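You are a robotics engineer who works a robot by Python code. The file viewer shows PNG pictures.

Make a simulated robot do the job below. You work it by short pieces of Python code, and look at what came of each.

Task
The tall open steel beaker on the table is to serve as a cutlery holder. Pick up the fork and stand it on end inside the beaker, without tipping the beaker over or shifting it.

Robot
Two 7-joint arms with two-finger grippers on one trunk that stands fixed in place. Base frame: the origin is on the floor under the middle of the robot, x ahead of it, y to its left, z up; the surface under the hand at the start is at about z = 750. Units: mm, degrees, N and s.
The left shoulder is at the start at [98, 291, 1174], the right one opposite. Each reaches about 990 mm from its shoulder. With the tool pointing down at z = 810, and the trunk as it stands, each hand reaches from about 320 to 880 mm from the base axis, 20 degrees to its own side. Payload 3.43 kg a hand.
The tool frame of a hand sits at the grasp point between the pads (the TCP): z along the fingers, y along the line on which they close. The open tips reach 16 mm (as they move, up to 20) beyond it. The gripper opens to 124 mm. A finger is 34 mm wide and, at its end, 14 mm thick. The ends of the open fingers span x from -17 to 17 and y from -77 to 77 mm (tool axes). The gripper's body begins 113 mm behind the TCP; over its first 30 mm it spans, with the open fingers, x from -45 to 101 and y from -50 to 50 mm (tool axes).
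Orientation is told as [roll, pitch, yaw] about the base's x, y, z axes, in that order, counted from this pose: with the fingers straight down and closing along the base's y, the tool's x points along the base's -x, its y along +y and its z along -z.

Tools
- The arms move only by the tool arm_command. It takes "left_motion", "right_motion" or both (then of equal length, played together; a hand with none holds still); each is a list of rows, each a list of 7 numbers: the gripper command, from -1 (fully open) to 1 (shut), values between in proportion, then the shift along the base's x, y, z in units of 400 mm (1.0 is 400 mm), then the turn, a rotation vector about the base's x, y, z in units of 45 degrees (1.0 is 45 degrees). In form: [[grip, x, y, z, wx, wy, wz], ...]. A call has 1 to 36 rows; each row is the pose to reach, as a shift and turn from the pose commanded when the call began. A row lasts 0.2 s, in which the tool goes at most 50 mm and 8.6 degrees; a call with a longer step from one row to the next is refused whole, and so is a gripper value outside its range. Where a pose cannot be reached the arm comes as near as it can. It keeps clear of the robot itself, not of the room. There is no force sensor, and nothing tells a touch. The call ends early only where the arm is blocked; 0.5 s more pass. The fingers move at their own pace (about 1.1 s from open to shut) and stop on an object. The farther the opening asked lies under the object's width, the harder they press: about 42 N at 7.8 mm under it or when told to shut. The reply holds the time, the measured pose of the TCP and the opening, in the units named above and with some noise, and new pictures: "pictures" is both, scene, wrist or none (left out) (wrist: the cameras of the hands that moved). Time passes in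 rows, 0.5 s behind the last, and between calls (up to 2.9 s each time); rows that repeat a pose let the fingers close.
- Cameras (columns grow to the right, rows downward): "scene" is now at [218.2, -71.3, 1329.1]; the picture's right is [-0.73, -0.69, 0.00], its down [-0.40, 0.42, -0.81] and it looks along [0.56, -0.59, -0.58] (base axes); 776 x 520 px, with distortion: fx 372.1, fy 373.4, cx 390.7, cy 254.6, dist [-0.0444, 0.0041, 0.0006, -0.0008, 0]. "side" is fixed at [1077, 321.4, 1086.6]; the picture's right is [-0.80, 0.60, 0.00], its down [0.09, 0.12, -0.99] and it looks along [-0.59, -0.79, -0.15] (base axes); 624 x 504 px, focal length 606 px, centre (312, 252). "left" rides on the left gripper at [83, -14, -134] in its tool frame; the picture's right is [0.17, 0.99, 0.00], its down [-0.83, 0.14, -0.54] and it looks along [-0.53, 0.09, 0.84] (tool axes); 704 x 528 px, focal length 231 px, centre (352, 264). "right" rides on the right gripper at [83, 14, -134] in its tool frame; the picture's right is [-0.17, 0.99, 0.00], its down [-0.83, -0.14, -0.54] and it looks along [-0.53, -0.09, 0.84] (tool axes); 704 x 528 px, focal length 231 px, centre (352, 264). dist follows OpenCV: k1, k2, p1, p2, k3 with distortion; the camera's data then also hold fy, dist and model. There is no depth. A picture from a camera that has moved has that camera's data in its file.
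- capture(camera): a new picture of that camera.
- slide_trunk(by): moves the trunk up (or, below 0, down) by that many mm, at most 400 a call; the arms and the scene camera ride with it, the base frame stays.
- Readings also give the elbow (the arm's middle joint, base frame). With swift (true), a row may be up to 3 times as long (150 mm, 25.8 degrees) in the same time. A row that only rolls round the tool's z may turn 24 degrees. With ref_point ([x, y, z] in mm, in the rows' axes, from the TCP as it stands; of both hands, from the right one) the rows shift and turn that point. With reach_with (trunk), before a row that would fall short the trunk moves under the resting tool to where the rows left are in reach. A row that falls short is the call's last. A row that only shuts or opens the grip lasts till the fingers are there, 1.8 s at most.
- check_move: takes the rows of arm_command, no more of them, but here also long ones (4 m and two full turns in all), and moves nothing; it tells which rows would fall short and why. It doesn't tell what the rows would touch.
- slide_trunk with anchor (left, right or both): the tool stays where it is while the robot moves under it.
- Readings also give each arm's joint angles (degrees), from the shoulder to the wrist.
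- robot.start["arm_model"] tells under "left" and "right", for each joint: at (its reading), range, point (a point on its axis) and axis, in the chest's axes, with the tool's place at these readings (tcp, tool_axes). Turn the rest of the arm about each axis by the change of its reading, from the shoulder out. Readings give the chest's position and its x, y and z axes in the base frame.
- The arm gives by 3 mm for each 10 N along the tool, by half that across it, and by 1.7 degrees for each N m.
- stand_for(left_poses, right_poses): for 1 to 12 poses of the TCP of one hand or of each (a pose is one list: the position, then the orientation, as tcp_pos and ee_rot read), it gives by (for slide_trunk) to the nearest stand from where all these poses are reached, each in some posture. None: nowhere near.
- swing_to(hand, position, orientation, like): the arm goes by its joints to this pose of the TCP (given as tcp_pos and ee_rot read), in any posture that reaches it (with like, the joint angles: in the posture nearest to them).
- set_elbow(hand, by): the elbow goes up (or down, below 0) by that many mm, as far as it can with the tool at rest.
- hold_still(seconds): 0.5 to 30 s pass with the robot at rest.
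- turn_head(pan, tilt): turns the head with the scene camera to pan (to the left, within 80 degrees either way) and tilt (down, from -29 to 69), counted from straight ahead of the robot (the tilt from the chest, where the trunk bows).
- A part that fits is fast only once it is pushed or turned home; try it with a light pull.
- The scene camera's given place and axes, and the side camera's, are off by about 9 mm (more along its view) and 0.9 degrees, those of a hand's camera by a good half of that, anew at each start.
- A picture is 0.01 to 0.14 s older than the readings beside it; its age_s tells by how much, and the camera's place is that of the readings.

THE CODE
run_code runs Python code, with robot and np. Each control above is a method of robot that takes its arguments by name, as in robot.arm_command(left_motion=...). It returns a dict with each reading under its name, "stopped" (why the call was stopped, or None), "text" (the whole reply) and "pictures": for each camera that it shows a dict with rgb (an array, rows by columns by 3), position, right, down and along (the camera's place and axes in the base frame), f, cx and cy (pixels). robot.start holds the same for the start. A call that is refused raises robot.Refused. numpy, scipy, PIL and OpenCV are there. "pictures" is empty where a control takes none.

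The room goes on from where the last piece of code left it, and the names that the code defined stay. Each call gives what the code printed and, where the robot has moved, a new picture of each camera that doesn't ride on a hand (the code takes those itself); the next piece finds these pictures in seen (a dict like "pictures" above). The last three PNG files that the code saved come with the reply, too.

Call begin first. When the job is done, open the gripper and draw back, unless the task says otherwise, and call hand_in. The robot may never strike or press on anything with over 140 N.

Request:
begin()

```text
The code runs in /workdir/runs/start0.
time_s: 0.0
left_tcp_pos: [513.3, -9.1, 1037.1]
left_ee_rot: [0.0, 0.1, 0.0]
left_opening: 124.2
left_joint angles: [166.3, -0.8, -112.3, 95.9, -62.4, 39.3, -171.9]
left_elbow: [392.4, 257.7, 1422.0]
right_tcp_pos: [416.4, -457.6, 1076.4]
right_ee_rot: [0.0, 0.0, 0.0]
right_opening: 123.8
right_joint angles: [27.1, 127.5, 23.9, 124.6, -77.1, 37.7, 139.5]
right_elbow: [157.2, -589.6, 1411.7]
trunk travel left (down, up): [-325.0, 266.0]
chest position: [80.7, -0.2, 1184.4]
chest axes: [[0.8241, -0.0002, -0.5664], [0.0002, 1.0, 0.0], [0.5664, -0.0001, 0.8241]]
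head pan, tilt: [-46.6, 35.6]
at 0 s; pictures: scene, side
```

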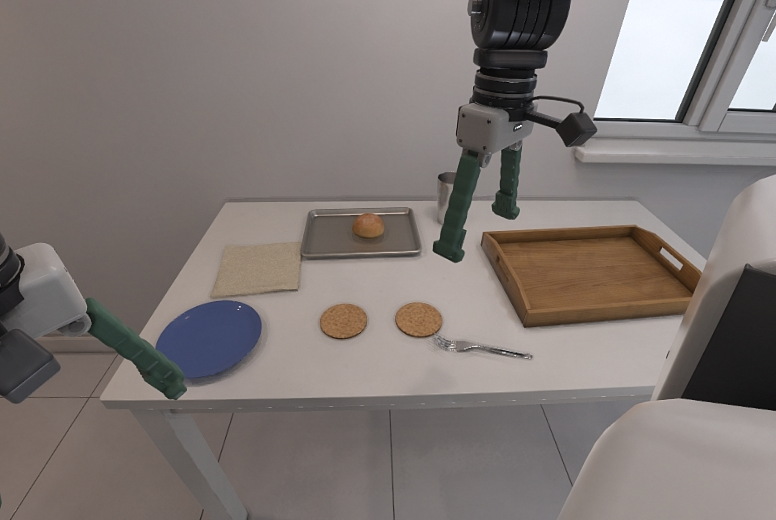

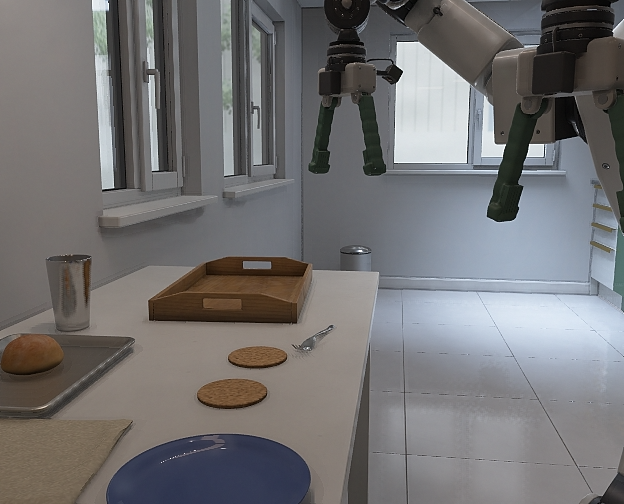

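```python
import pprint
from PIL import Image
s=robot.start
for k,v in s.items():
    if k=='pictures':
        for c,p in v.items():
            print(c,{a:b for a,b in p.items() if a!='rgb'})
    else: print(k, v)
r=robot.capture(camera='right')
print(r['text'])
p=r['pictures']['right']; print({a:b for a,b in p.items() if a!='rgb'})
Image.fromarray(p['rgb']).save('right.png')
r2=robot.capture(camera='left')
Image.fromarray(r2['pictures']['left']['rgb']).save('left.png')
```

```text
stopped None
text time_s: 0.0
left_tcp_pos: [513.3, -9.1, 1037.1]
left_ee_rot: [0.0, 0.1, 0.0]
left_opening: 124.2
left_joint angles: [166.3, -0.8, -112.3, 95.9, -62.4, 39.3, -171.9]
left_elbow: [392.4, 257.7, 1422.0]
right_tcp_pos: [416.4, -457.6, 1076.4]
right_ee_rot: [0.0, 0.0, 0.0]
right_opening: 123.8
right_joint angles: [27.1, 127.5, 23.9, 124.6, -77.1, 37.7, 139.5]
right_elbow: [157.2, -589.6, 1411.7]
trunk travel left (down, up): [-325.0, 266.0]
chest position: [80.7, -0.2, 1184.4]
chest axes: [[0.8241, -0.0002, -0.5664], [0.0002, 1.0, 0.0], [0.5664, -0.0001, 0.8241]]
head pan, tilt: [-46.6, 35.6]
time_s 0.0
left_tcp_pos [513.3, -9.1, 1037.1]
left_ee_rot [0.0, 0.1, 0.0]
left_opening 124.2
left_joint angles [166.3, -0.8, -112.3, 95.9, -62.4, 39.3, -171.9]
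left_elbow [392.4, 257.7, 1422.0]
right_tcp_pos [416.4, -457.6, 1076.4]
right_ee_rot [0.0, 0.0, 0.0]
right_opening 123.8
right_joint angles [27.1, 127.5, 23.9, 124.6, -77.1, 37.7, 139.5]
right_elbow [157.2, -589.6, 1411.7]
trunk travel left (down, up) [-325.0, 266.0]
chest position [80.7, -0.2, 1184.4]
chest axes [[0.8241, -0.0002, -0.5664], [0.0002, 1.0, 0.0], [0.5664, -0.0001, 0.8241]]
head pan, tilt [-46.6, 35.6]
scene {'position': array([ 218.2,  -71.3, 1329.1]), 'right': array([-0.7265, -0.6871,  0.    ]), 'down': array([-0.4003,  0.4233, -0.8128]), 'along': array([ 0.5585, -0.5905, -0.5826]), 'f': 372.1, 'cx': 390.7, 'cy': 254.6, 'fy': 373.4, 'dist': array([-0.0444,  0.0041,  0.0006, -0.0008,  0.    ]), 'model': 'radial', 'age_s': 0.024}
right {'position': array([ 334.8, -443.2, 1207.8]), 'right': array([ 0.1661,  0.9861, -0.0013]), 'down': array([ 0.8304, -0.1392,  0.5395]), 'along': array([ 0.5318, -0.0907, -0.842 ]), 'f': 231.1, 'cx': 352.0, 'cy': 264.0, 'age_s': 0.032}
left {'position': array([ 428.6,  -22.5, 1168.1]), 'right': array([-1.657e-01,  9.861e-01,  6.000e-04]), 'down': array([0.8298, 0.1391, 0.5404]), 'along': array([ 0.5329,  0.09  , -0.8414]), 'f': 231.1, 'cx': 352.0, 'cy': 264.0, 'age_s': 0.042}
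side {'position': array([1077. ,  321.4, 1086.6]), 'right': array([-0.7986,  0.6019,  0.    ]), 'down': array([ 0.0923,  0.1225, -0.9882]), 'along': array([-0.5947, -0.7891, -0.1534]), 'f': 606.1, 'cx': 312.0, 'cy': 252.0, 'age_s': 0.027}
arm_model {'left': {'at': [166.32, -0.85, -112.34, 95.85, -62.37, 39.3, -171.91], 'range': [[-66.0, 170.0], [-23.0, 147.0], [-147.0, 147.0], [2.0, 144.0], [-84.0, 84.0], [-115.0, 115.0], [-172.0, 172.0]], 'point': [[20.0, 216.0, 0.0], [20.0, 291.0, 0.0], [47.3, 289.3, 112.2], [122.7, 255.6, 370.5], [225.0, -0.4, 345.8], [301.7, -7.6, 323.1], [332.8, -7.6, 277.8]], 'axis': [[0.0, -1.0, 0.0], [-0.9716, 0.0, 0.2365], [-0.2365, 0.0148, -0.9715], [0.9, 0.3801, -0.2133], [-0.2726, 0.109, -0.9559], [0.1161, 0.99, 0.0798], [-0.5664, 0.0, 0.8241]], 'slides': [False, False, False, False, False, False, False], 'tcp': [440.4, -7.6, 121.2], 'tool_axes': [[-0.8241, 0.0001, -0.5664], [0.0001, 1.0, 0.0001], [0.5664, 0.0, -0.8241]]}, 'right': {'at': [27.14, 127.45, 23.87, 124.55, -77.15, 37.65, 139.5], 'range': [[-66.0, 170.0], [-23.0, 147.0], [-147.0, 147.0], [2.0, 144.0], [-84.0, 84.0], [-115.0, 115.0], [-172.0, 172.0]], 'point': [[20.0, -216.1, 0.0], [20.0, -291.0, 0.0], [-12.0, -382.6, 62.5], [-65.3, -588.6, 230.8], [133.9, -425.6, 332.7], [200.6, -457.4, 301.5], [231.7, -457.4, 256.1]], 'axis': [[0.0, -1.0, 0.0], [-0.8899, 0.0, -0.4561], [-0.2774, -0.7939, 0.5412], [-0.6912, 0.5561, 0.4615], [0.15, -0.5143, 0.8444], [0.5354, 0.7602, 0.3679], [0.5664, -0.0001, -0.8241]], 'slides': [False, False, False, False, False, False, False], 'tcp': [339.4, -457.4, 99.6], 'tool_axes': [[-0.8241, 0.0003, -0.5664], [0.0003, 1.0, 0.0001], [0.5664, -0.0001, -0.8241]]}}
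taken
{'position': array([ 334.8, -443.2, 1207.8]), 'right': array([ 0.1661,  0.9861, -0.0013]), 'down': array([ 0.8304, -0.1392,  0.5395]), 'along': array([ 0.5318, -0.0907, -0.842 ]), 'f': 231.1, 'cx': 352.0, 'cy': 264.0, 'age_s': 0.032}
at 0 s; pictures: right.png, left.png
```

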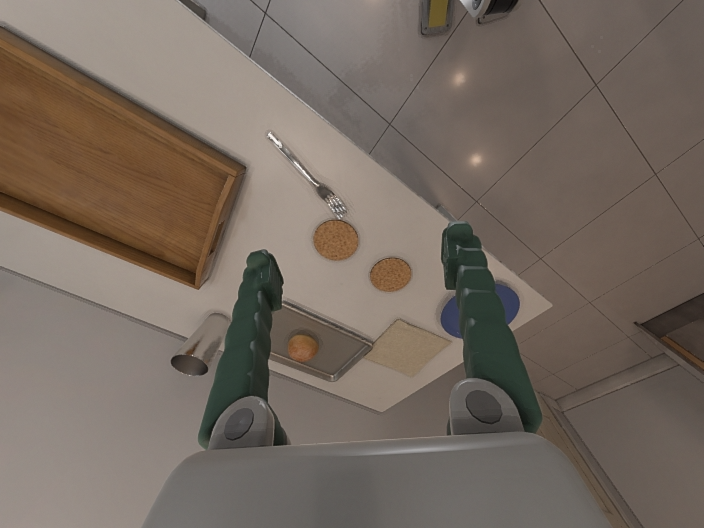

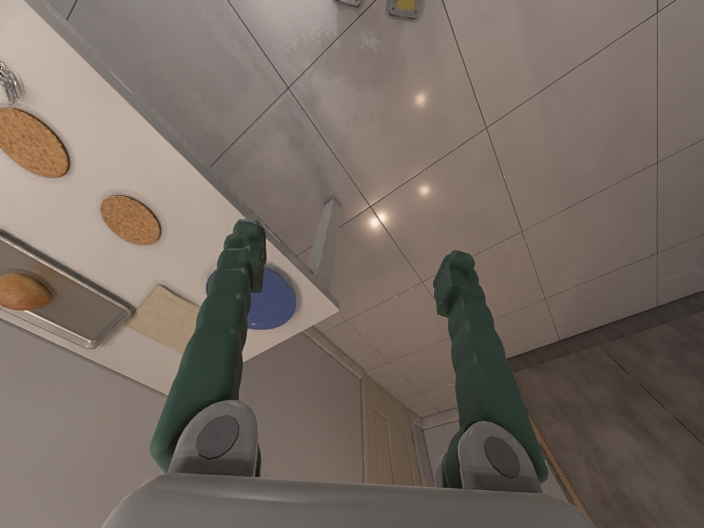

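```python
import cv2
from scipy.spatial.transform import Rotation as Rot
def ray(p,u,v):
    if 'dist' in p and p.get('dist') is not None:
        K=np.array([[p['f'],0,p['cx']],[0,p.get('fy',p['f']),p['cy']],[0,0,1]])
        x,y=cv2.undistortPoints(np.array([[[u,v]]],float),K,np.array(p['dist'],float))[0,0]
    else:
        x=(u-p['cx'])/p['f']; y=(v-p['cy'])/p['f']
    d=np.array(p['right'])*x+np.array(p['down'])*y+np.array(p['along'])
    return np.array(p['position'],float), d/np.linalg.norm(d)
def onz(p,u,v,z=750):
    o,d=ray(p,u,v); return o+d*(z-o[2])/d[2]
def proj(p,P):
    q=np.array(P,float)-np.array(p['position'])
    x=q@p['right'];y=q@p['down'];z=q@p['along']
    x/=z;y/=z
    if 'dist' in p and p.get('dist') is not None:
        k1,k2,p1,p2,k3=p['dist'];r2=x*x+y*y
        f=1+k1*r2+k2*r2*r2+k3*r2**3
        x,y=x*f+2*p1*x*y+p2*(r2+2*x*x), y*f+p1*(r2+2*y*y)+2*p2*x*y
    return np.array([p['cx']+p['f']*x,p['cy']+p.get('fy',p['f'])*y])
def tri(obs):
    A=np.zeros((3,3));b=np.zeros(3);rs=[]
    for p,u,v in obs:
        o,d=ray(p,u,v);M=np.eye(3)-np.outer(d,d);A+=M;b+=M@o;rs.append((o,M))
    P=np.linalg.solve(A,b)
    return P,[round(float(np.linalg.norm(M@(P-o))),1) for o,M in rs]
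def crop(p,box,name,k=4,marks=()):
    im=Image.fromarray(p['rgb']).crop(box)
    im=im.resize((im.width*k,im.height*k),Image.BICUBIC)
    a=np.array(im)
    for (u,v) in marks:
        cv2.circle(a,(int(round((u-box[0]+.5)*k)),int(round((v-box[1]+.5)*k))),3,(255,0,0),-1)
    Image.fromarray(a).save(name)
np.set_printoptions(precision=1,suppress=True)
S0=s['pictures']['scene'];D0=s['pictures']['side'];R0=p
print('handle end',onz(S0,532,357),onz(D0,333,327),onz(R0,269,132), tri([(S0,532,357),(D0,333,327),(R0,269,132)]))
print('tines',onz(S0,435,340),onz(D0,297,349),onz(R0,342,216), tri([(S0,435,340),(D0,297,349),(R0,342,216)]))
print('coaster',tri([(S0,419,319),(D0,257,356),(R0,336,240)]))
print('coaster2',tri([(S0,344,320),(D0,232,392),(R0,390,274)]))
print('beaker top',tri([(S0,451,176),(D0,69,258),(R0,189,365)]))
print('beaker bottom',onz(D0,72,327))
crop(S0,(400,300,560,380),'a.png',6)
crop(D0,(20,230,360,380),'b.png',3)
crop(R0,(150,110,400,390),'c.png',4)
```

```text
handle end [ 339.3 -599.7  750. ] [ 331.  -598.1  750. ] [ 333.9 -588.7  750. ] (array([ 336.3, -590.3,  754.7]), [4.1, 2.1, 3.8])
tines [ 504.3 -504.7  750. ] [ 471.8 -526.1  750. ] [ 503.8 -493.3  750. ] (array([ 497.2, -492. ,  764.8]), [1.4, 1.3, 1.1])
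coaster (array([ 557.8, -518.6,  756.9]), [3.9, 1.9, 5.2])
coaster2 (array([ 670. , -408.1,  755.7]), [5.2, 0.9, 5.5])
beaker top (array([ 754.8, -892.4,  894.6]), [11.4, 0.6, 10.9])
beaker bottom [ 750.9 -914.6  750. ]
at 0 s; pictures: a.png, b.png, c.png
```

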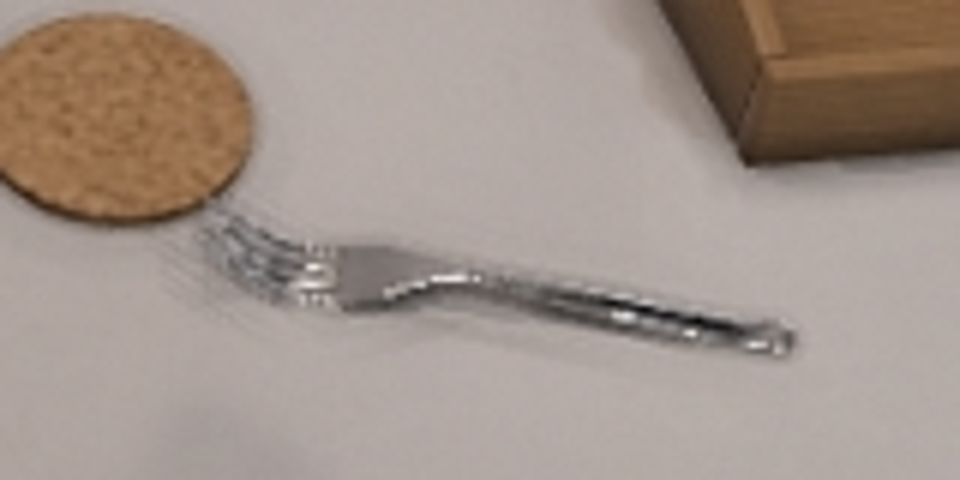

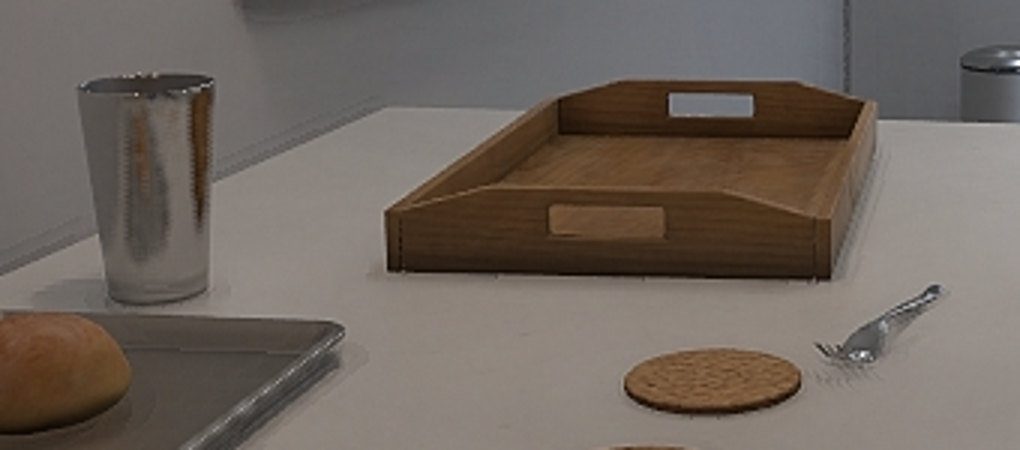

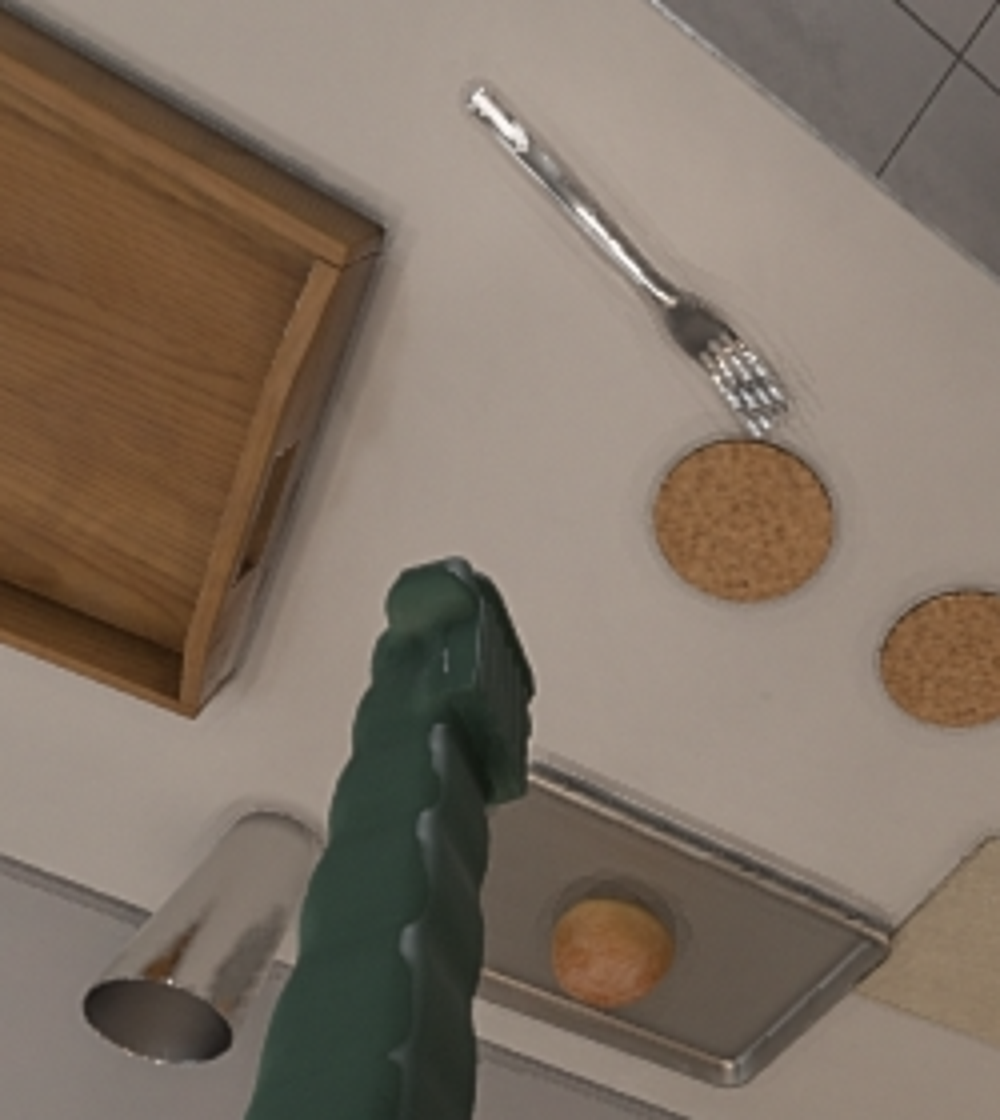

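```python
RB=np.diag([-1.,1,-1])
def Rof(e): return Rot.from_euler('xyz',e,degrees=True).as_matrix()@RB
def eul(R): return Rot.from_matrix(R@RB.T).as_euler('xyz',degrees=True)
cmd={'p':np.array(s['right_tcp_pos'],float),'R':Rof(s['right_ee_rot']),'g':-1.0}
def rows_to(P,R,g,step=40,ang=7,p0=None,R0_=None,ease=True):
    p0=cmd['p']; Ra=cmd['R']
    d=np.array(P,float)-p0
    rv=Rot.from_matrix(R@Ra.T).as_rotvec(degrees=True)
    n=max(1,int(np.ceil(max(np.linalg.norm(d)/step,np.linalg.norm(rv)/ang))))
    ts=np.arange(1,n+1)/n
    return [[float(g)]+list(map(float,d*t/400))+list(map(float,rv*t/45)) for t in ts]
def show(r):
    print({k:r[k] for k in ('time_s','right_tcp_pos','right_ee_rot','right_opening','right_joint angles','right_elbow','stopped') if k in r})
def move(P=None,R=None,g=None,step=40,ang=7,pictures='wrist',hold=0):
    P=cmd['p'] if P is None else np.array(P,float); R=cmd['R'] if R is None else R; g=cmd['g'] if g is None else g
    rows=rows_to(P,R,g,step,ang); rows+= [rows[-1]]*hold
    assert len(rows)<=36,len(rows)
    r=robot.arm_command(right_motion=rows,pictures=pictures)
    show(r)
    if r['stopped'] or np.linalg.norm(np.array(r['right_tcp_pos'])-P)>6:
        print('!!!',r['text'])
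        cmd.update(p=np.array(r['right_tcp_pos'],float),R=Rof(r['right_ee_rot']),g=g)
    else: cmd.update(p=P,R=R,g=g)
    return r
def chk(P,R):
    r=robot.check_move(right_motion=rows_to(P,R,cmd['g'],step=100,ang=15)); print(r['text'])
chk([350,-582,770],Rof([0,0,31]))
for yaw in (-30,-43,-55):
  for pit in (-90,-75,-60):
    print(yaw,pit,robot.stand_for(right_poses=[[750,-900,930,0,pit,yaw],[750,-900,1090,0,pit,yaw],[350,-582,770,0,0,31]])['text'])
chk([750,-900,1090],Rof([0,-90,-43]))
```

```text
every row is in reach
-30 -90 by: -200.0
-30 -75 by: -200.0
-30 -60 by: -100.0
-43 -90 by: -200.0
-43 -75 by: -200.0
-43 -60 by: -100.0
-55 -90 by: -200.0
-55 -75 by: -200.0
-55 -60 by: -100.0
every row is in reach
at 0 s; pictures: scene, side
```

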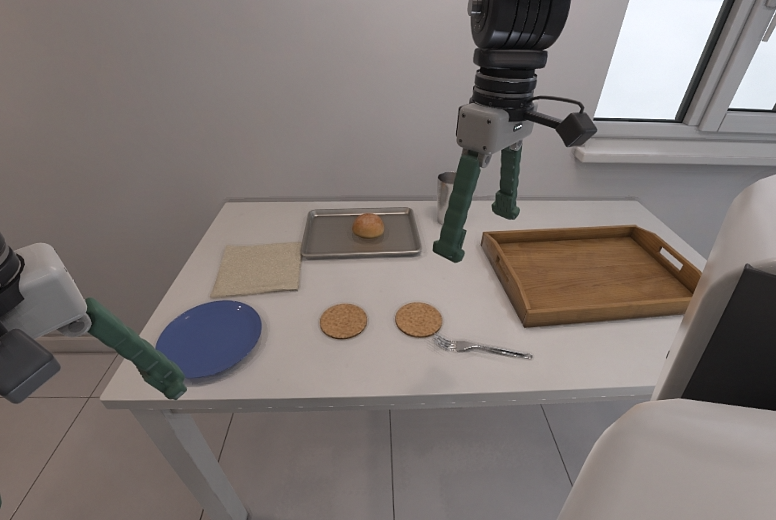

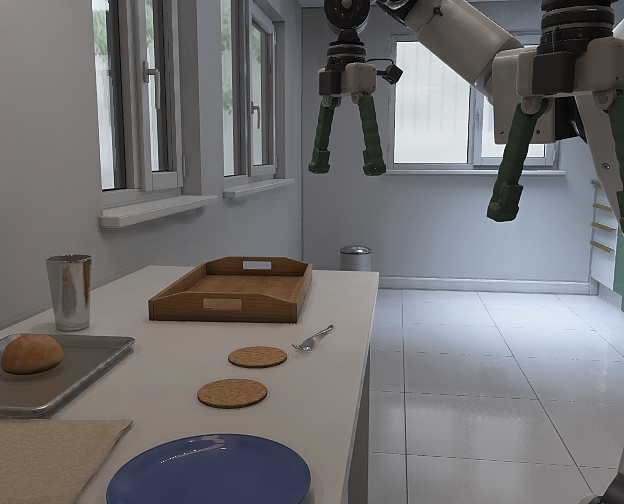

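```python
for yaw in (150,137,125):
  for pit in (90,80,70,60):
    print(yaw,pit,robot.stand_for(right_poses=[[750,-900,925,0,pit,yaw],[750,-900,1110,0,pit,yaw],[350,-582,770,0,0,31]])['text'])
chk([750,-900,930],Rof([0,90,137]))
chk([750,-900,930],Rof([0,70,137]))
# table outline & tray
for nm,uv in dict(fl=(100,400),bl=(226,202),br=(637,200),fr=(655,385),tray_fl=(524,327),tray_bl=(482,247),bake_fr=(420,256)).items():
    print(nm,onz(S0,*uv))
```

```text
150 90 by: -200.0
150 80 by: -200.0
150 70 by: -200.0
150 60 by: -100.0
137 90 by: -200.0
137 80 by: -200.0
137 70 by: -200.0
137 60 by: -100.0
125 90 by: -200.0
125 80 by: -200.0
125 70 by: -200.0
125 60 by: -100.0
every row is in reach
every row is in reach
fl [844.6  13.6 750. ]
bl [1383.7 -497.9  750. ]
br [  377.3 -1477.4   750. ]
fr [ 140.9 -694.6  750. ]
tray_fl [ 388.4 -661.8  750. ]
tray_bl [ 615.  -857.4  750. ]
bake_fr [ 712.4 -707.2  750. ]
at 0 s; pictures: scene, side
```

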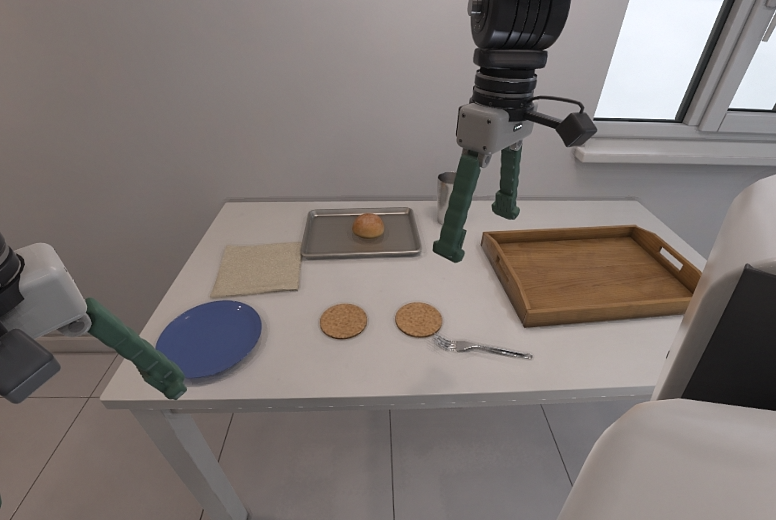

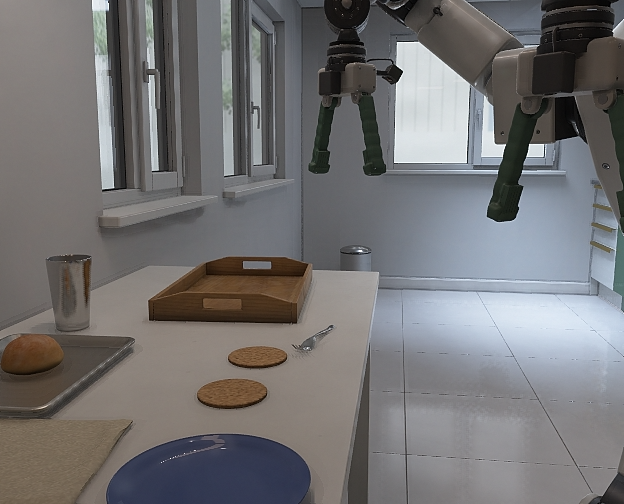

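```python
views={}
def snap(name,r=None):
    if r is None or 'right' not in r['pictures']:
        r=robot.capture(camera='right')
    pp=r['pictures']['right']; views[name]=pp
    pp['cmd_p']=cmd['p'].copy(); pp['cmd_R']=cmd['R'].copy()
    Image.fromarray(pp['rgb']).save(name+'.png'); return pp
r=move([480,-600,1060],Rof([0,20,100]),hold=1); snap('v1',r)
r=move([620,-770,1050],Rof([0,60,137]),hold=1); snap('v2',r)
```

```text
{'time_s': 3.5, 'right_tcp_pos': [481.7, -599.0, 1060.2], 'right_ee_rot': [0.2, 19.9, 100.0], 'right_opening': 123.8, 'right_joint angles': [20.7, 139.4, 5.7, 112.1, -67.8, 20.9, 27.2], 'right_elbow': [198.9, -541.1, 1456.6], 'stopped': None}
{'time_s': 5.7, 'right_tcp_pos': [620.8, -768.1, 1050.8], 'right_ee_rot': [-0.1, 59.7, 136.7], 'right_opening': 123.8, 'right_joint angles': [21.3, 121.5, -8.9, 104.9, -34.5, -31.3, -25.9], 'right_elbow': [173.2, -620.9, 1356.3], 'stopped': None}
at 6 s; pictures: scene, side, v1.png, v2.png
```

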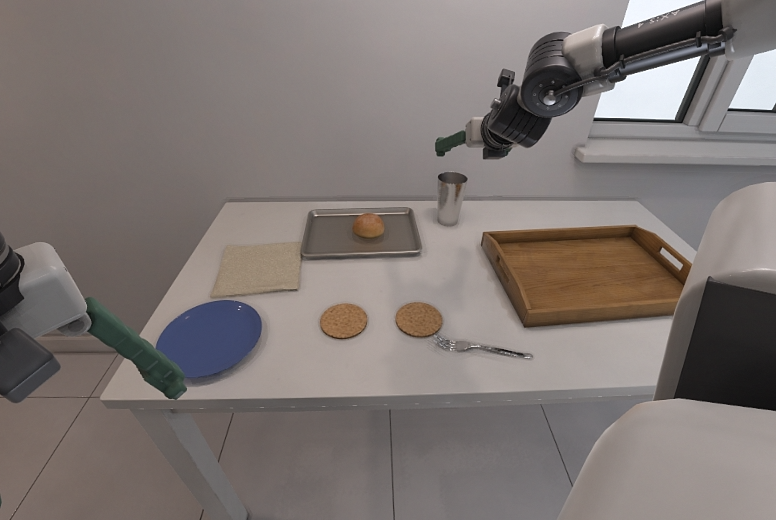

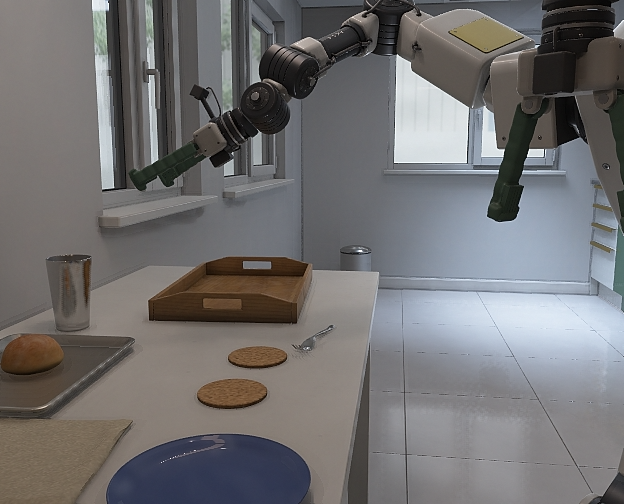

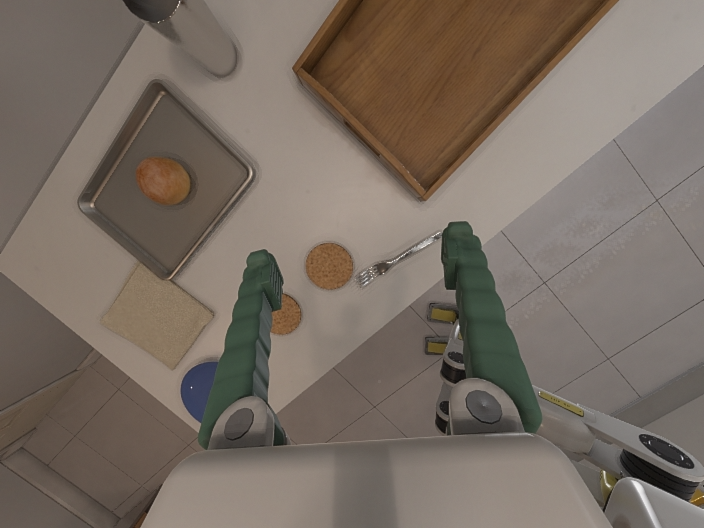

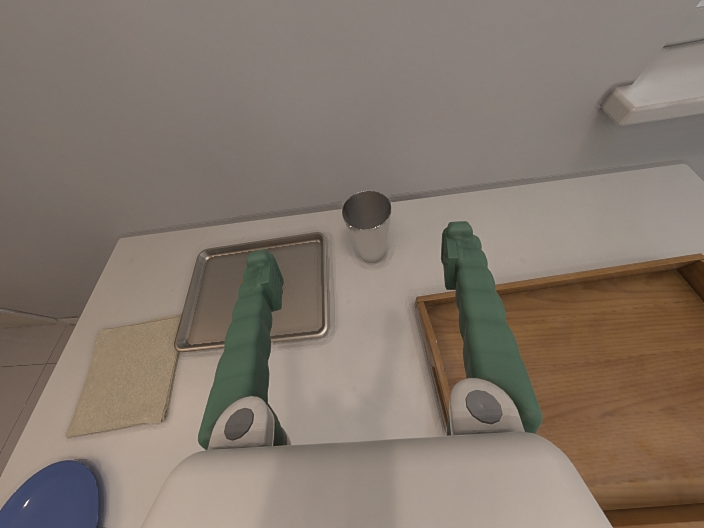

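```python
r=move([735,-885,975],Rof([0,65,137]),hold=2); snap('v3',r)
r=move([720,-870,960],Rof([0,90,137]),hold=2); snap('v4',r)
print(r['text'])
```

```text
{'time_s': 7.6, 'right_tcp_pos': [736.4, -885.4, 971.8], 'right_ee_rot': [0.2, 65.0, 136.9], 'right_opening': 123.8, 'right_joint angles': [-23.2, 124.2, 9.9, 65.0, -12.0, -20.3, -29.9], 'right_elbow': [300.2, -605.8, 1264.1], 'stopped': None}
{'time_s': 9.0, 'right_tcp_pos': [721.1, -870.3, 958.1], 'right_ee_rot': [98.4, 89.8, -124.7], 'right_opening': 123.8, 'right_joint angles': [-36.5, 125.0, 5.0, 69.5, 14.9, -53.9, -32.9], 'right_elbow': [319.1, -604.0, 1214.1], 'stopped': None}
time_s: 9.0
left_tcp_pos: [513.2, -9.1, 1037.2]
left_ee_rot: [0.0, 0.1, 0.0]
left_opening: 124.2
left_joint angles: [166.4, -0.9, -112.3, 95.8, -62.4, 39.3, -171.9]
left_elbow: [390.9, 257.4, 1418.4]
right_tcp_pos: [721.1, -870.3, 958.1]
right_ee_rot: [98.4, 89.8, -124.7]
right_opening: 123.8
right_joint angles: [-36.5, 125.0, 5.0, 69.5, 14.9, -53.9, -32.9]
right_elbow: [319.1, -604.0, 1214.1]
right joints allow a turn about the tool's z of: [240.0, -190.0]
trunk travel left (down, up): [-325.0, 266.0]
chest position: [80.6, 0.0, 1185.1]
chest axes: [[0.824, 0.0, -0.5666], [0.0, 1.0, 0.0], [0.5666, 0.0, 0.824]]
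head pan, tilt: [-46.6, 35.6]
at 9 s; pictures: scene, side, v3.png, v4.png
```

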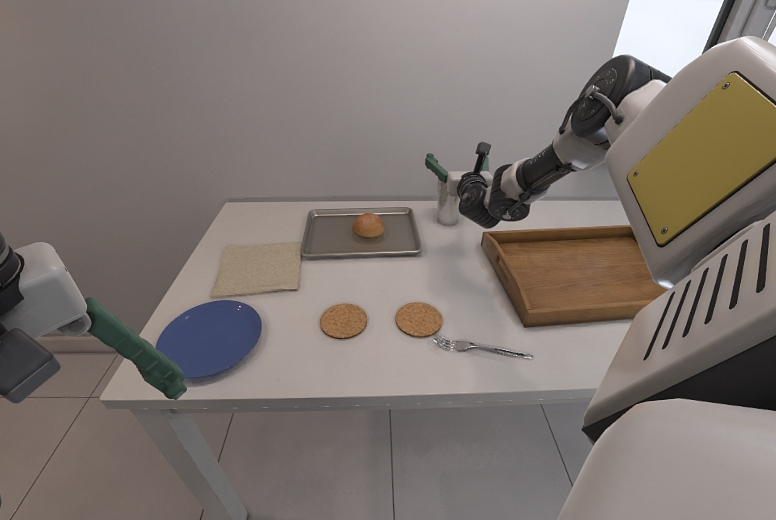

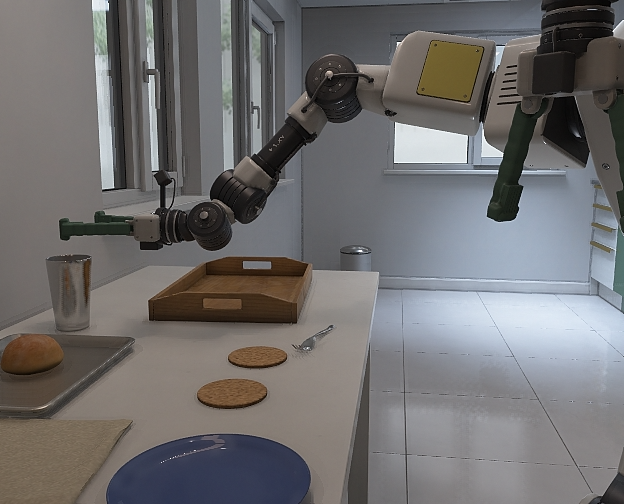

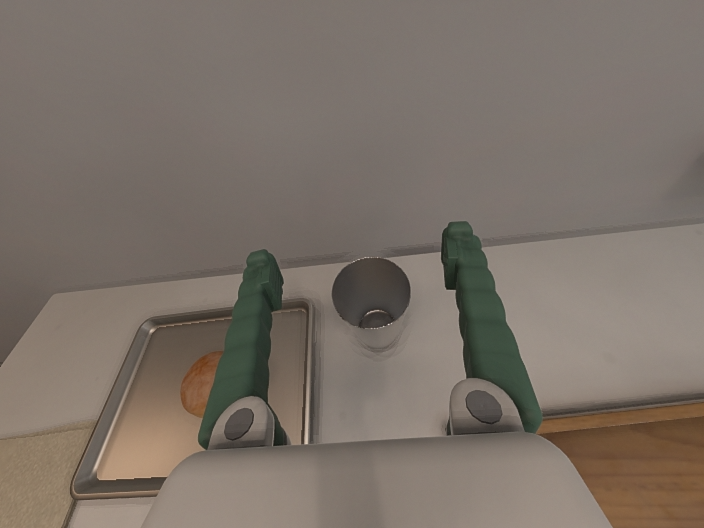

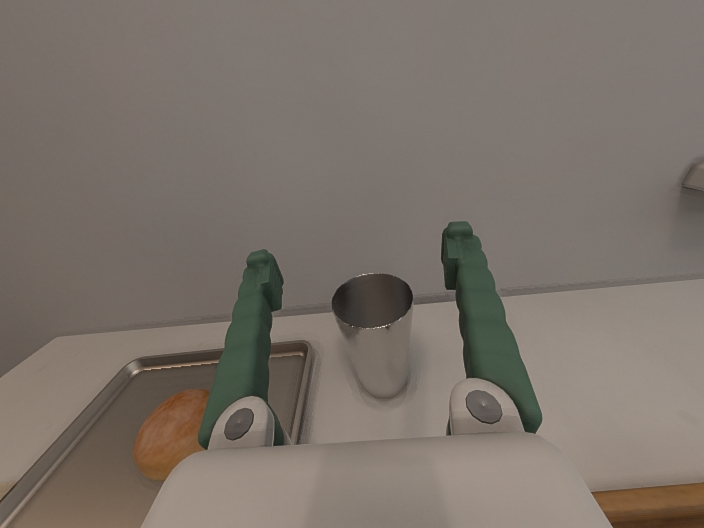

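```python
S4=seen['scene'];D4=seen['side']
crop(views['v2'],(325,180,410,275),'a.png',8)
crop(views['v3'],(320,245,425,365),'b.png',8)
crop(views['v4'],(320,262,425,405),'c.png',7)
```

```text
at 9 s; pictures: a.png, b.png, c.png
```

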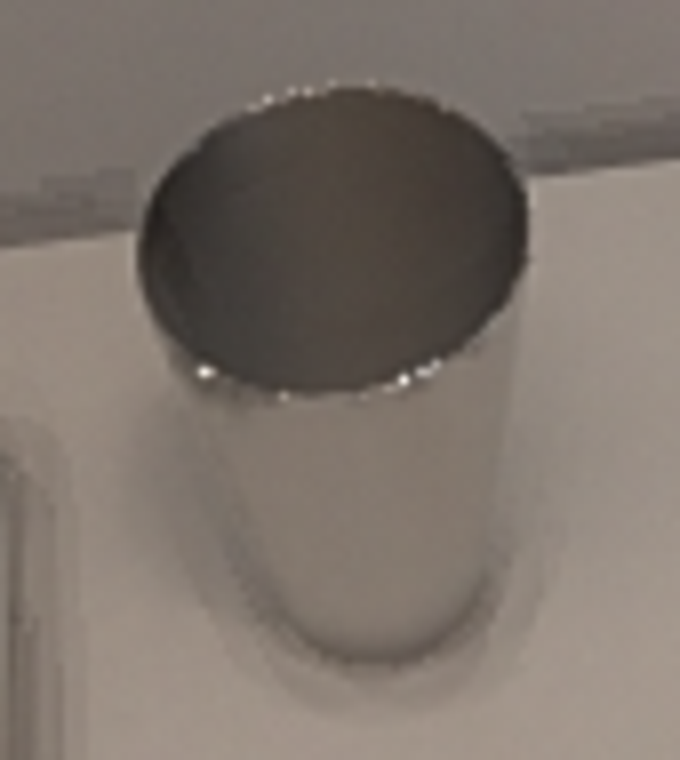

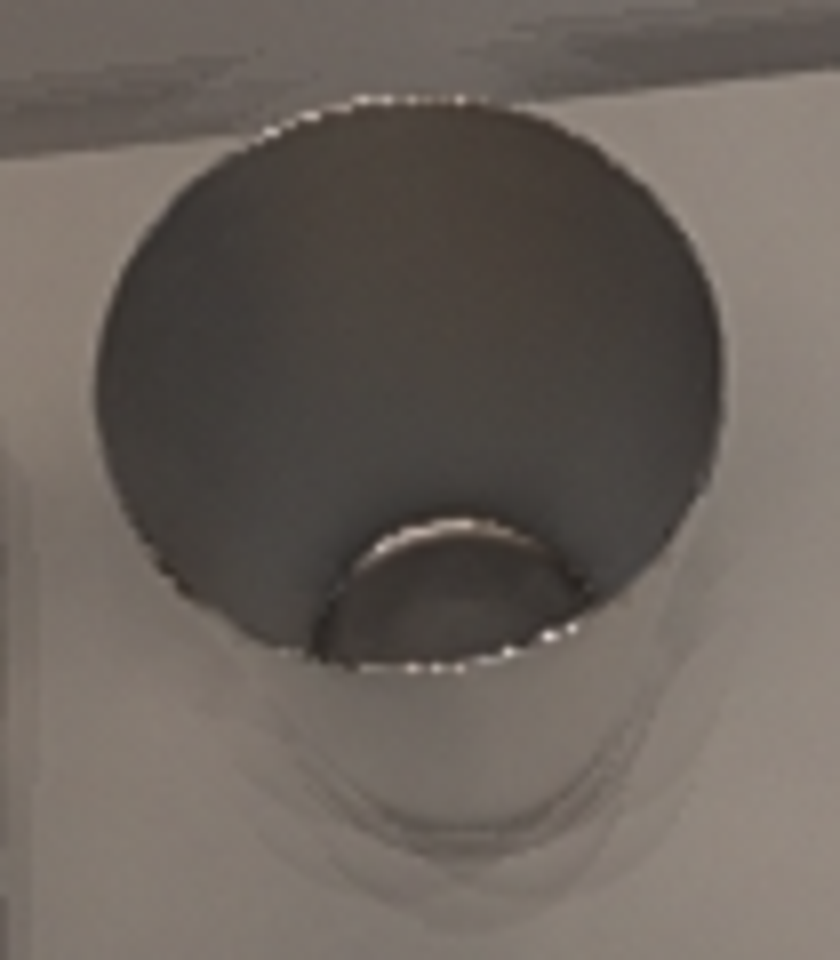

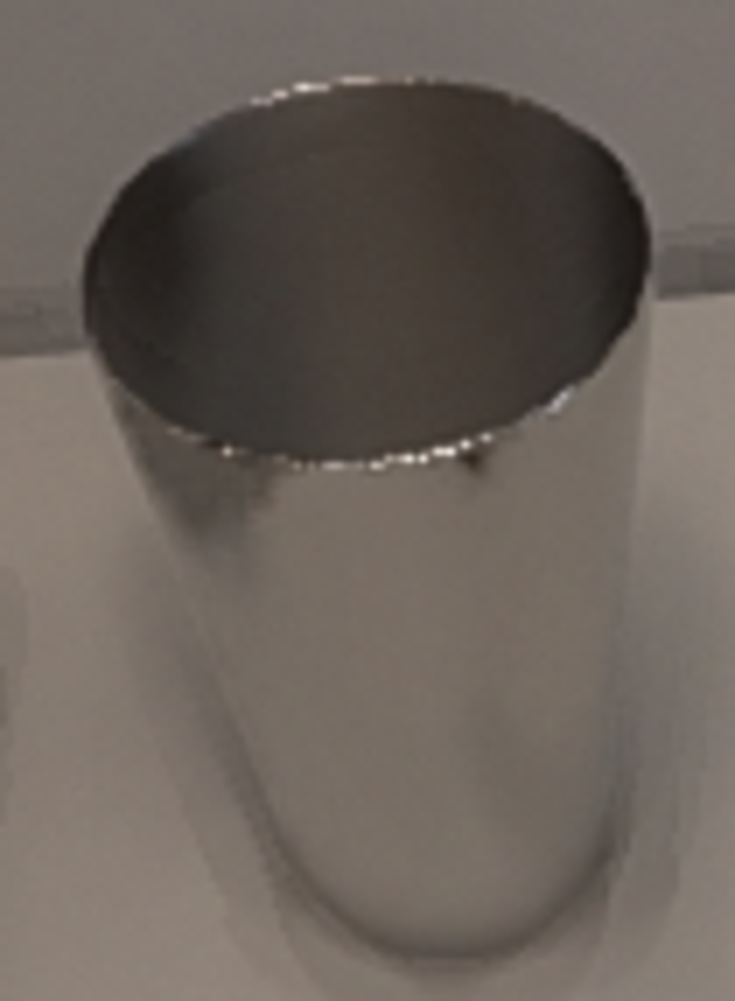

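```python
from scipy.optimize import least_squares
def un(pts,box,k): return [(box[0]+(x+.5)/k-.5,box[1]+(y+.5)/k-.5) for x,y in pts]
rim={'v2':un([(138,260),(170,170),(268,100),(360,85),(450,108),(510,160),(528,220),(495,310),(430,370),(340,393),(283,394),(205,372),(160,325)],(325,180),8),
'v3':un([(95,390),(125,265),(190,185),(270,133),(400,99),(465,101),(560,125),(660,205),(715,310),(724,390),(700,495),(570,628),(510,651),(440,667),(370,667),(180,590),(115,490)],(320,245),8),
'v4':un([(83,290),(115,200),(190,135),(275,97),(350,81),(420,81),(520,100),(610,160),(651,250),(630,325),(560,402),(485,440),(420,458),(330,464),(228,450),(130,397)],(320,262),7)}
base={'v2':un([(290,635),(330,658),(375,665),(425,657),(470,625),(490,590)],(325,180),8),
'v4':un([(290,880),(340,930),(400,957),(450,962),(510,950),(570,910),(610,855)],(320,262),7)}
def res(x):
    out=[]
    for k,pts in rim.items():
        for u,v in pts: out.append(np.linalg.norm(onz(views[k],u,v,x[2])[:2]-x[:2])-x[3])
    for k,pts in base.items():
        for u,v in pts: out.append(.5*(np.linalg.norm(onz(views[k],u,v,752)[:2]-x[:2])-x[4]))
    return np.array(out)
f=least_squares(res,[750,-900,893,42,30]);print(f.x,np.std(f.fun))
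r=move([620,-770,1030],Rof([0,60,137]),pictures='none')
r=move([450,-570,950],Rof([0,10,90]),hold=2); snap('v5',r)
r=move([400,-552,870],Rof([0,0,31]),hold=2); snap('v6',r)
```

```text
[ 745.5 -902.1  889.1   40.3   31.1] 1.2976794842240857
{'time_s': 10.7, 'right_tcp_pos': [622.2, -768.8, 1029.4], 'right_ee_rot': [0.2, 60.0, 137.3], 'right_opening': 123.8, 'right_joint angles': [11.7, 95.3, 24.0, 102.9, -50.8, -43.4, -46.8], 'right_elbow': [141.4, -674.1, 1210.8], 'stopped': None}
{'time_s': 13.3, 'right_tcp_pos': [450.7, -569.7, 947.8], 'right_ee_rot': [0.1, 10.3, 90.0], 'right_opening': 123.8, 'right_joint angles': [13.7, 124.2, 10.7, 117.5, -69.9, 14.1, 40.3], 'right_elbow': [204.8, -603.7, 1369.2], 'stopped': None}
{'time_s': 15.6, 'right_tcp_pos': [400.6, -551.6, 869.2], 'right_ee_rot': [0.0, 0.0, 30.9], 'right_opening': 123.8, 'right_joint angles': [20.4, 109.1, 0.8, 121.8, -68.4, 8.6, 94.9], 'right_elbow': [158.9, -655.3, 1288.1], 'stopped': None}
at 16 s; pictures: scene, side, v5.png, v6.png
```

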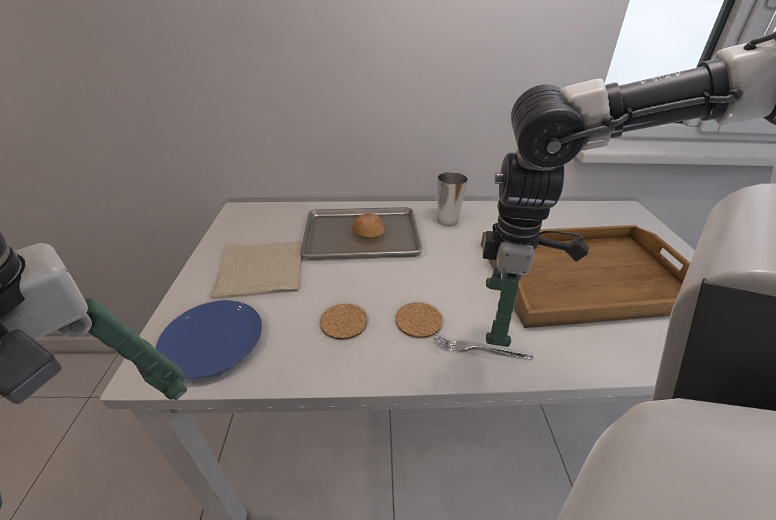

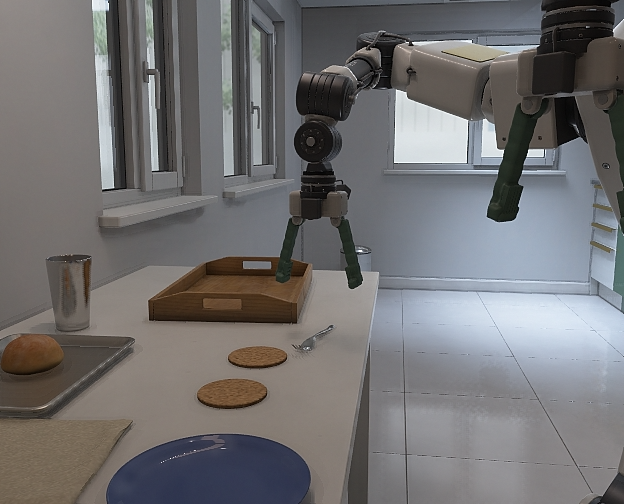

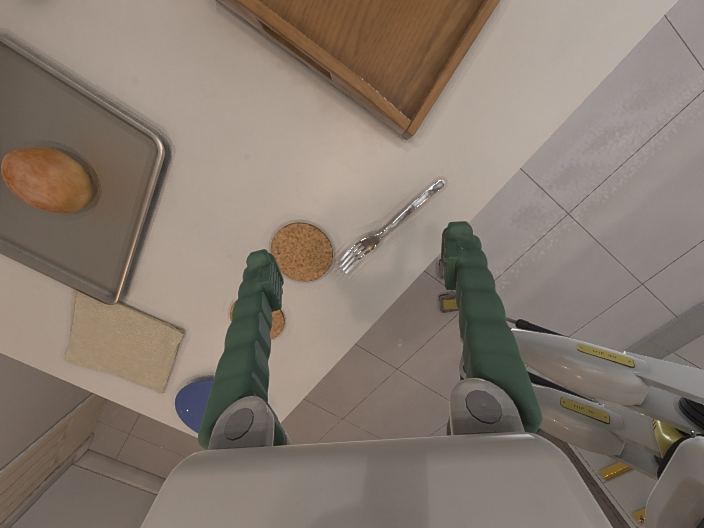

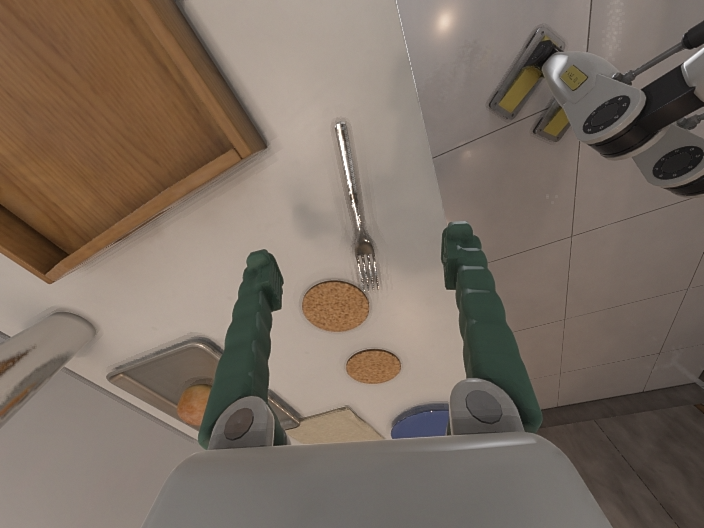

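```python
r=move([352,-580,825],Rof([0,0,31]),g=0.4,hold=5); snap('v7',r)
crop(views['v6'],(300,105,410,345),'a.png',4)
crop(views['v7'],(290,130,430,380),'b.png',4)
```

```text
{'time_s': 17.1, 'right_tcp_pos': [352.1, -580.9, 822.9], 'right_ee_rot': [0.3, -0.1, 30.9], 'right_opening': 36.7, 'right_joint angles': [35.7, 108.1, -25.7, 123.1, -60.0, 2.9, 88.5], 'right_elbow': [122.6, -660.3, 1283.3], 'stopped': None}
at 17 s; pictures: scene, side, v7.png, a.png, b.png
```

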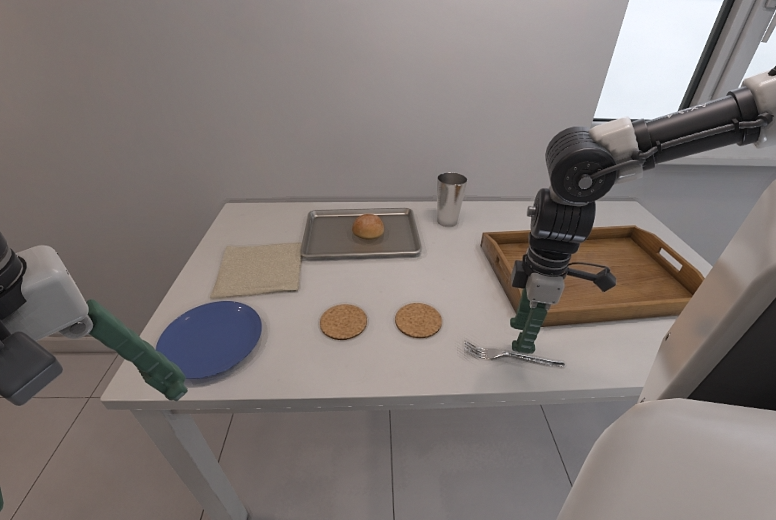

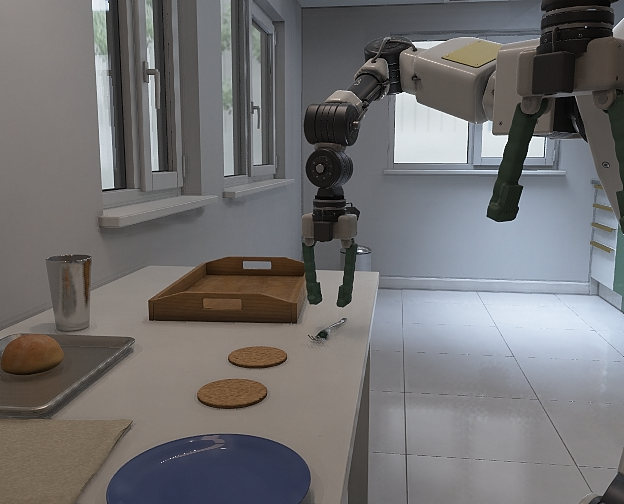

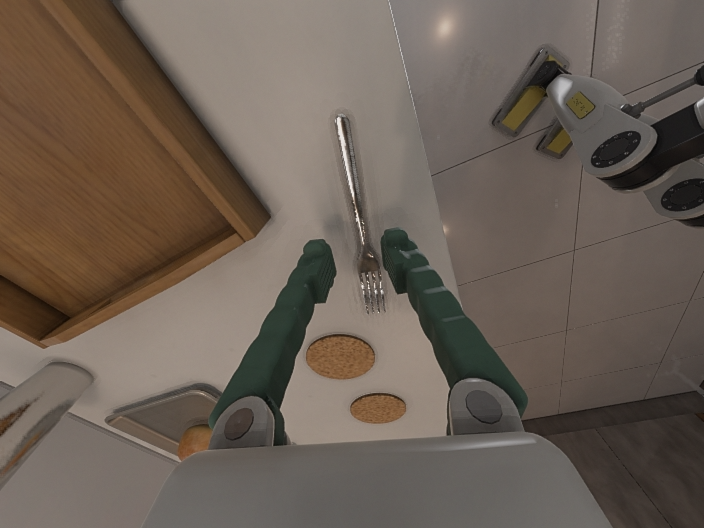

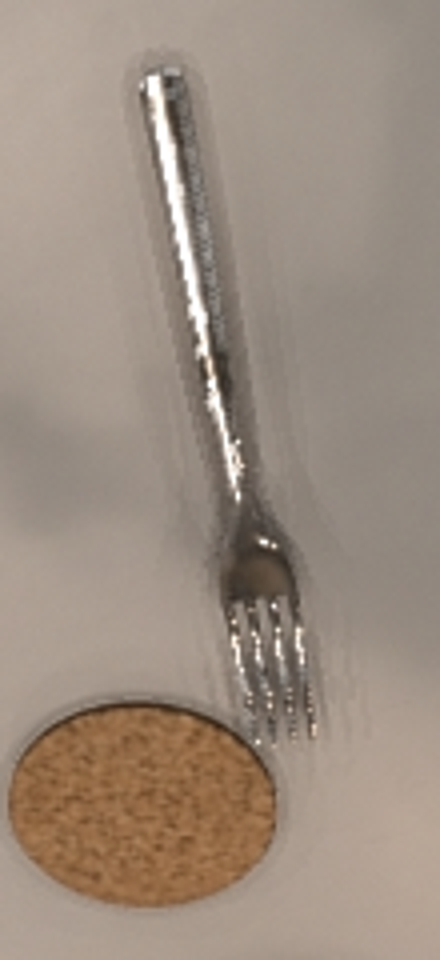

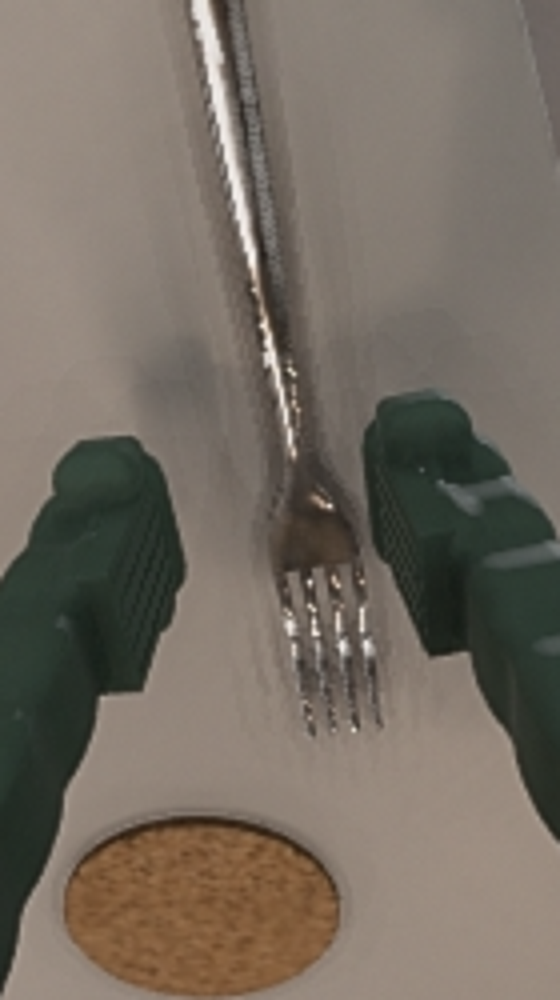

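```python
S7=seen['scene'];D7=seen['side']
r=robot.hold_still(seconds=2);show(r)
snap('v8')
print('diff',np.abs(views['v8']['rgb'].astype(int)-views['v7']['rgb']).mean())
for k,uv in (('v7',(341,116)),('v7',(376,312)),('v6',(340,122.5)),('v6',(371,290))):
    print(k,onz(views[k],*uv,754),onz(views[k],*uv,765))
crop(views['v8'],(300,100,420,330),'a.png',4)
crop(S7,(440,310,590,390),'b.png',6)
crop(D7,(280,280,380,360),'c.png',8)
```

```text
{'time_s': 19.1, 'right_tcp_pos': [352.0, -580.8, 823.0], 'right_ee_rot': [0.3, 0.0, 30.9], 'right_opening': 36.7, 'right_joint angles': [35.7, 108.1, -25.7, 123.1, -60.0, 2.9, 88.5], 'right_elbow': [122.6, -660.3, 1283.3], 'stopped': None}
diff 7.226241462924701
v7 [ 278.1 -616.   754. ] [ 277.9 -615.7  765. ]
v7 [ 449.1 -509.7  754. ] [ 439.6 -515.1  765. ]
v6 [ 331.6 -590.3  754. ] [ 331.2 -589.9  765. ]
v6 [ 501.8 -483.7  754. ] [ 493.9 -488.1  765. ]
at 19 s; pictures: scene, side, a.png, b.png, c.png
```

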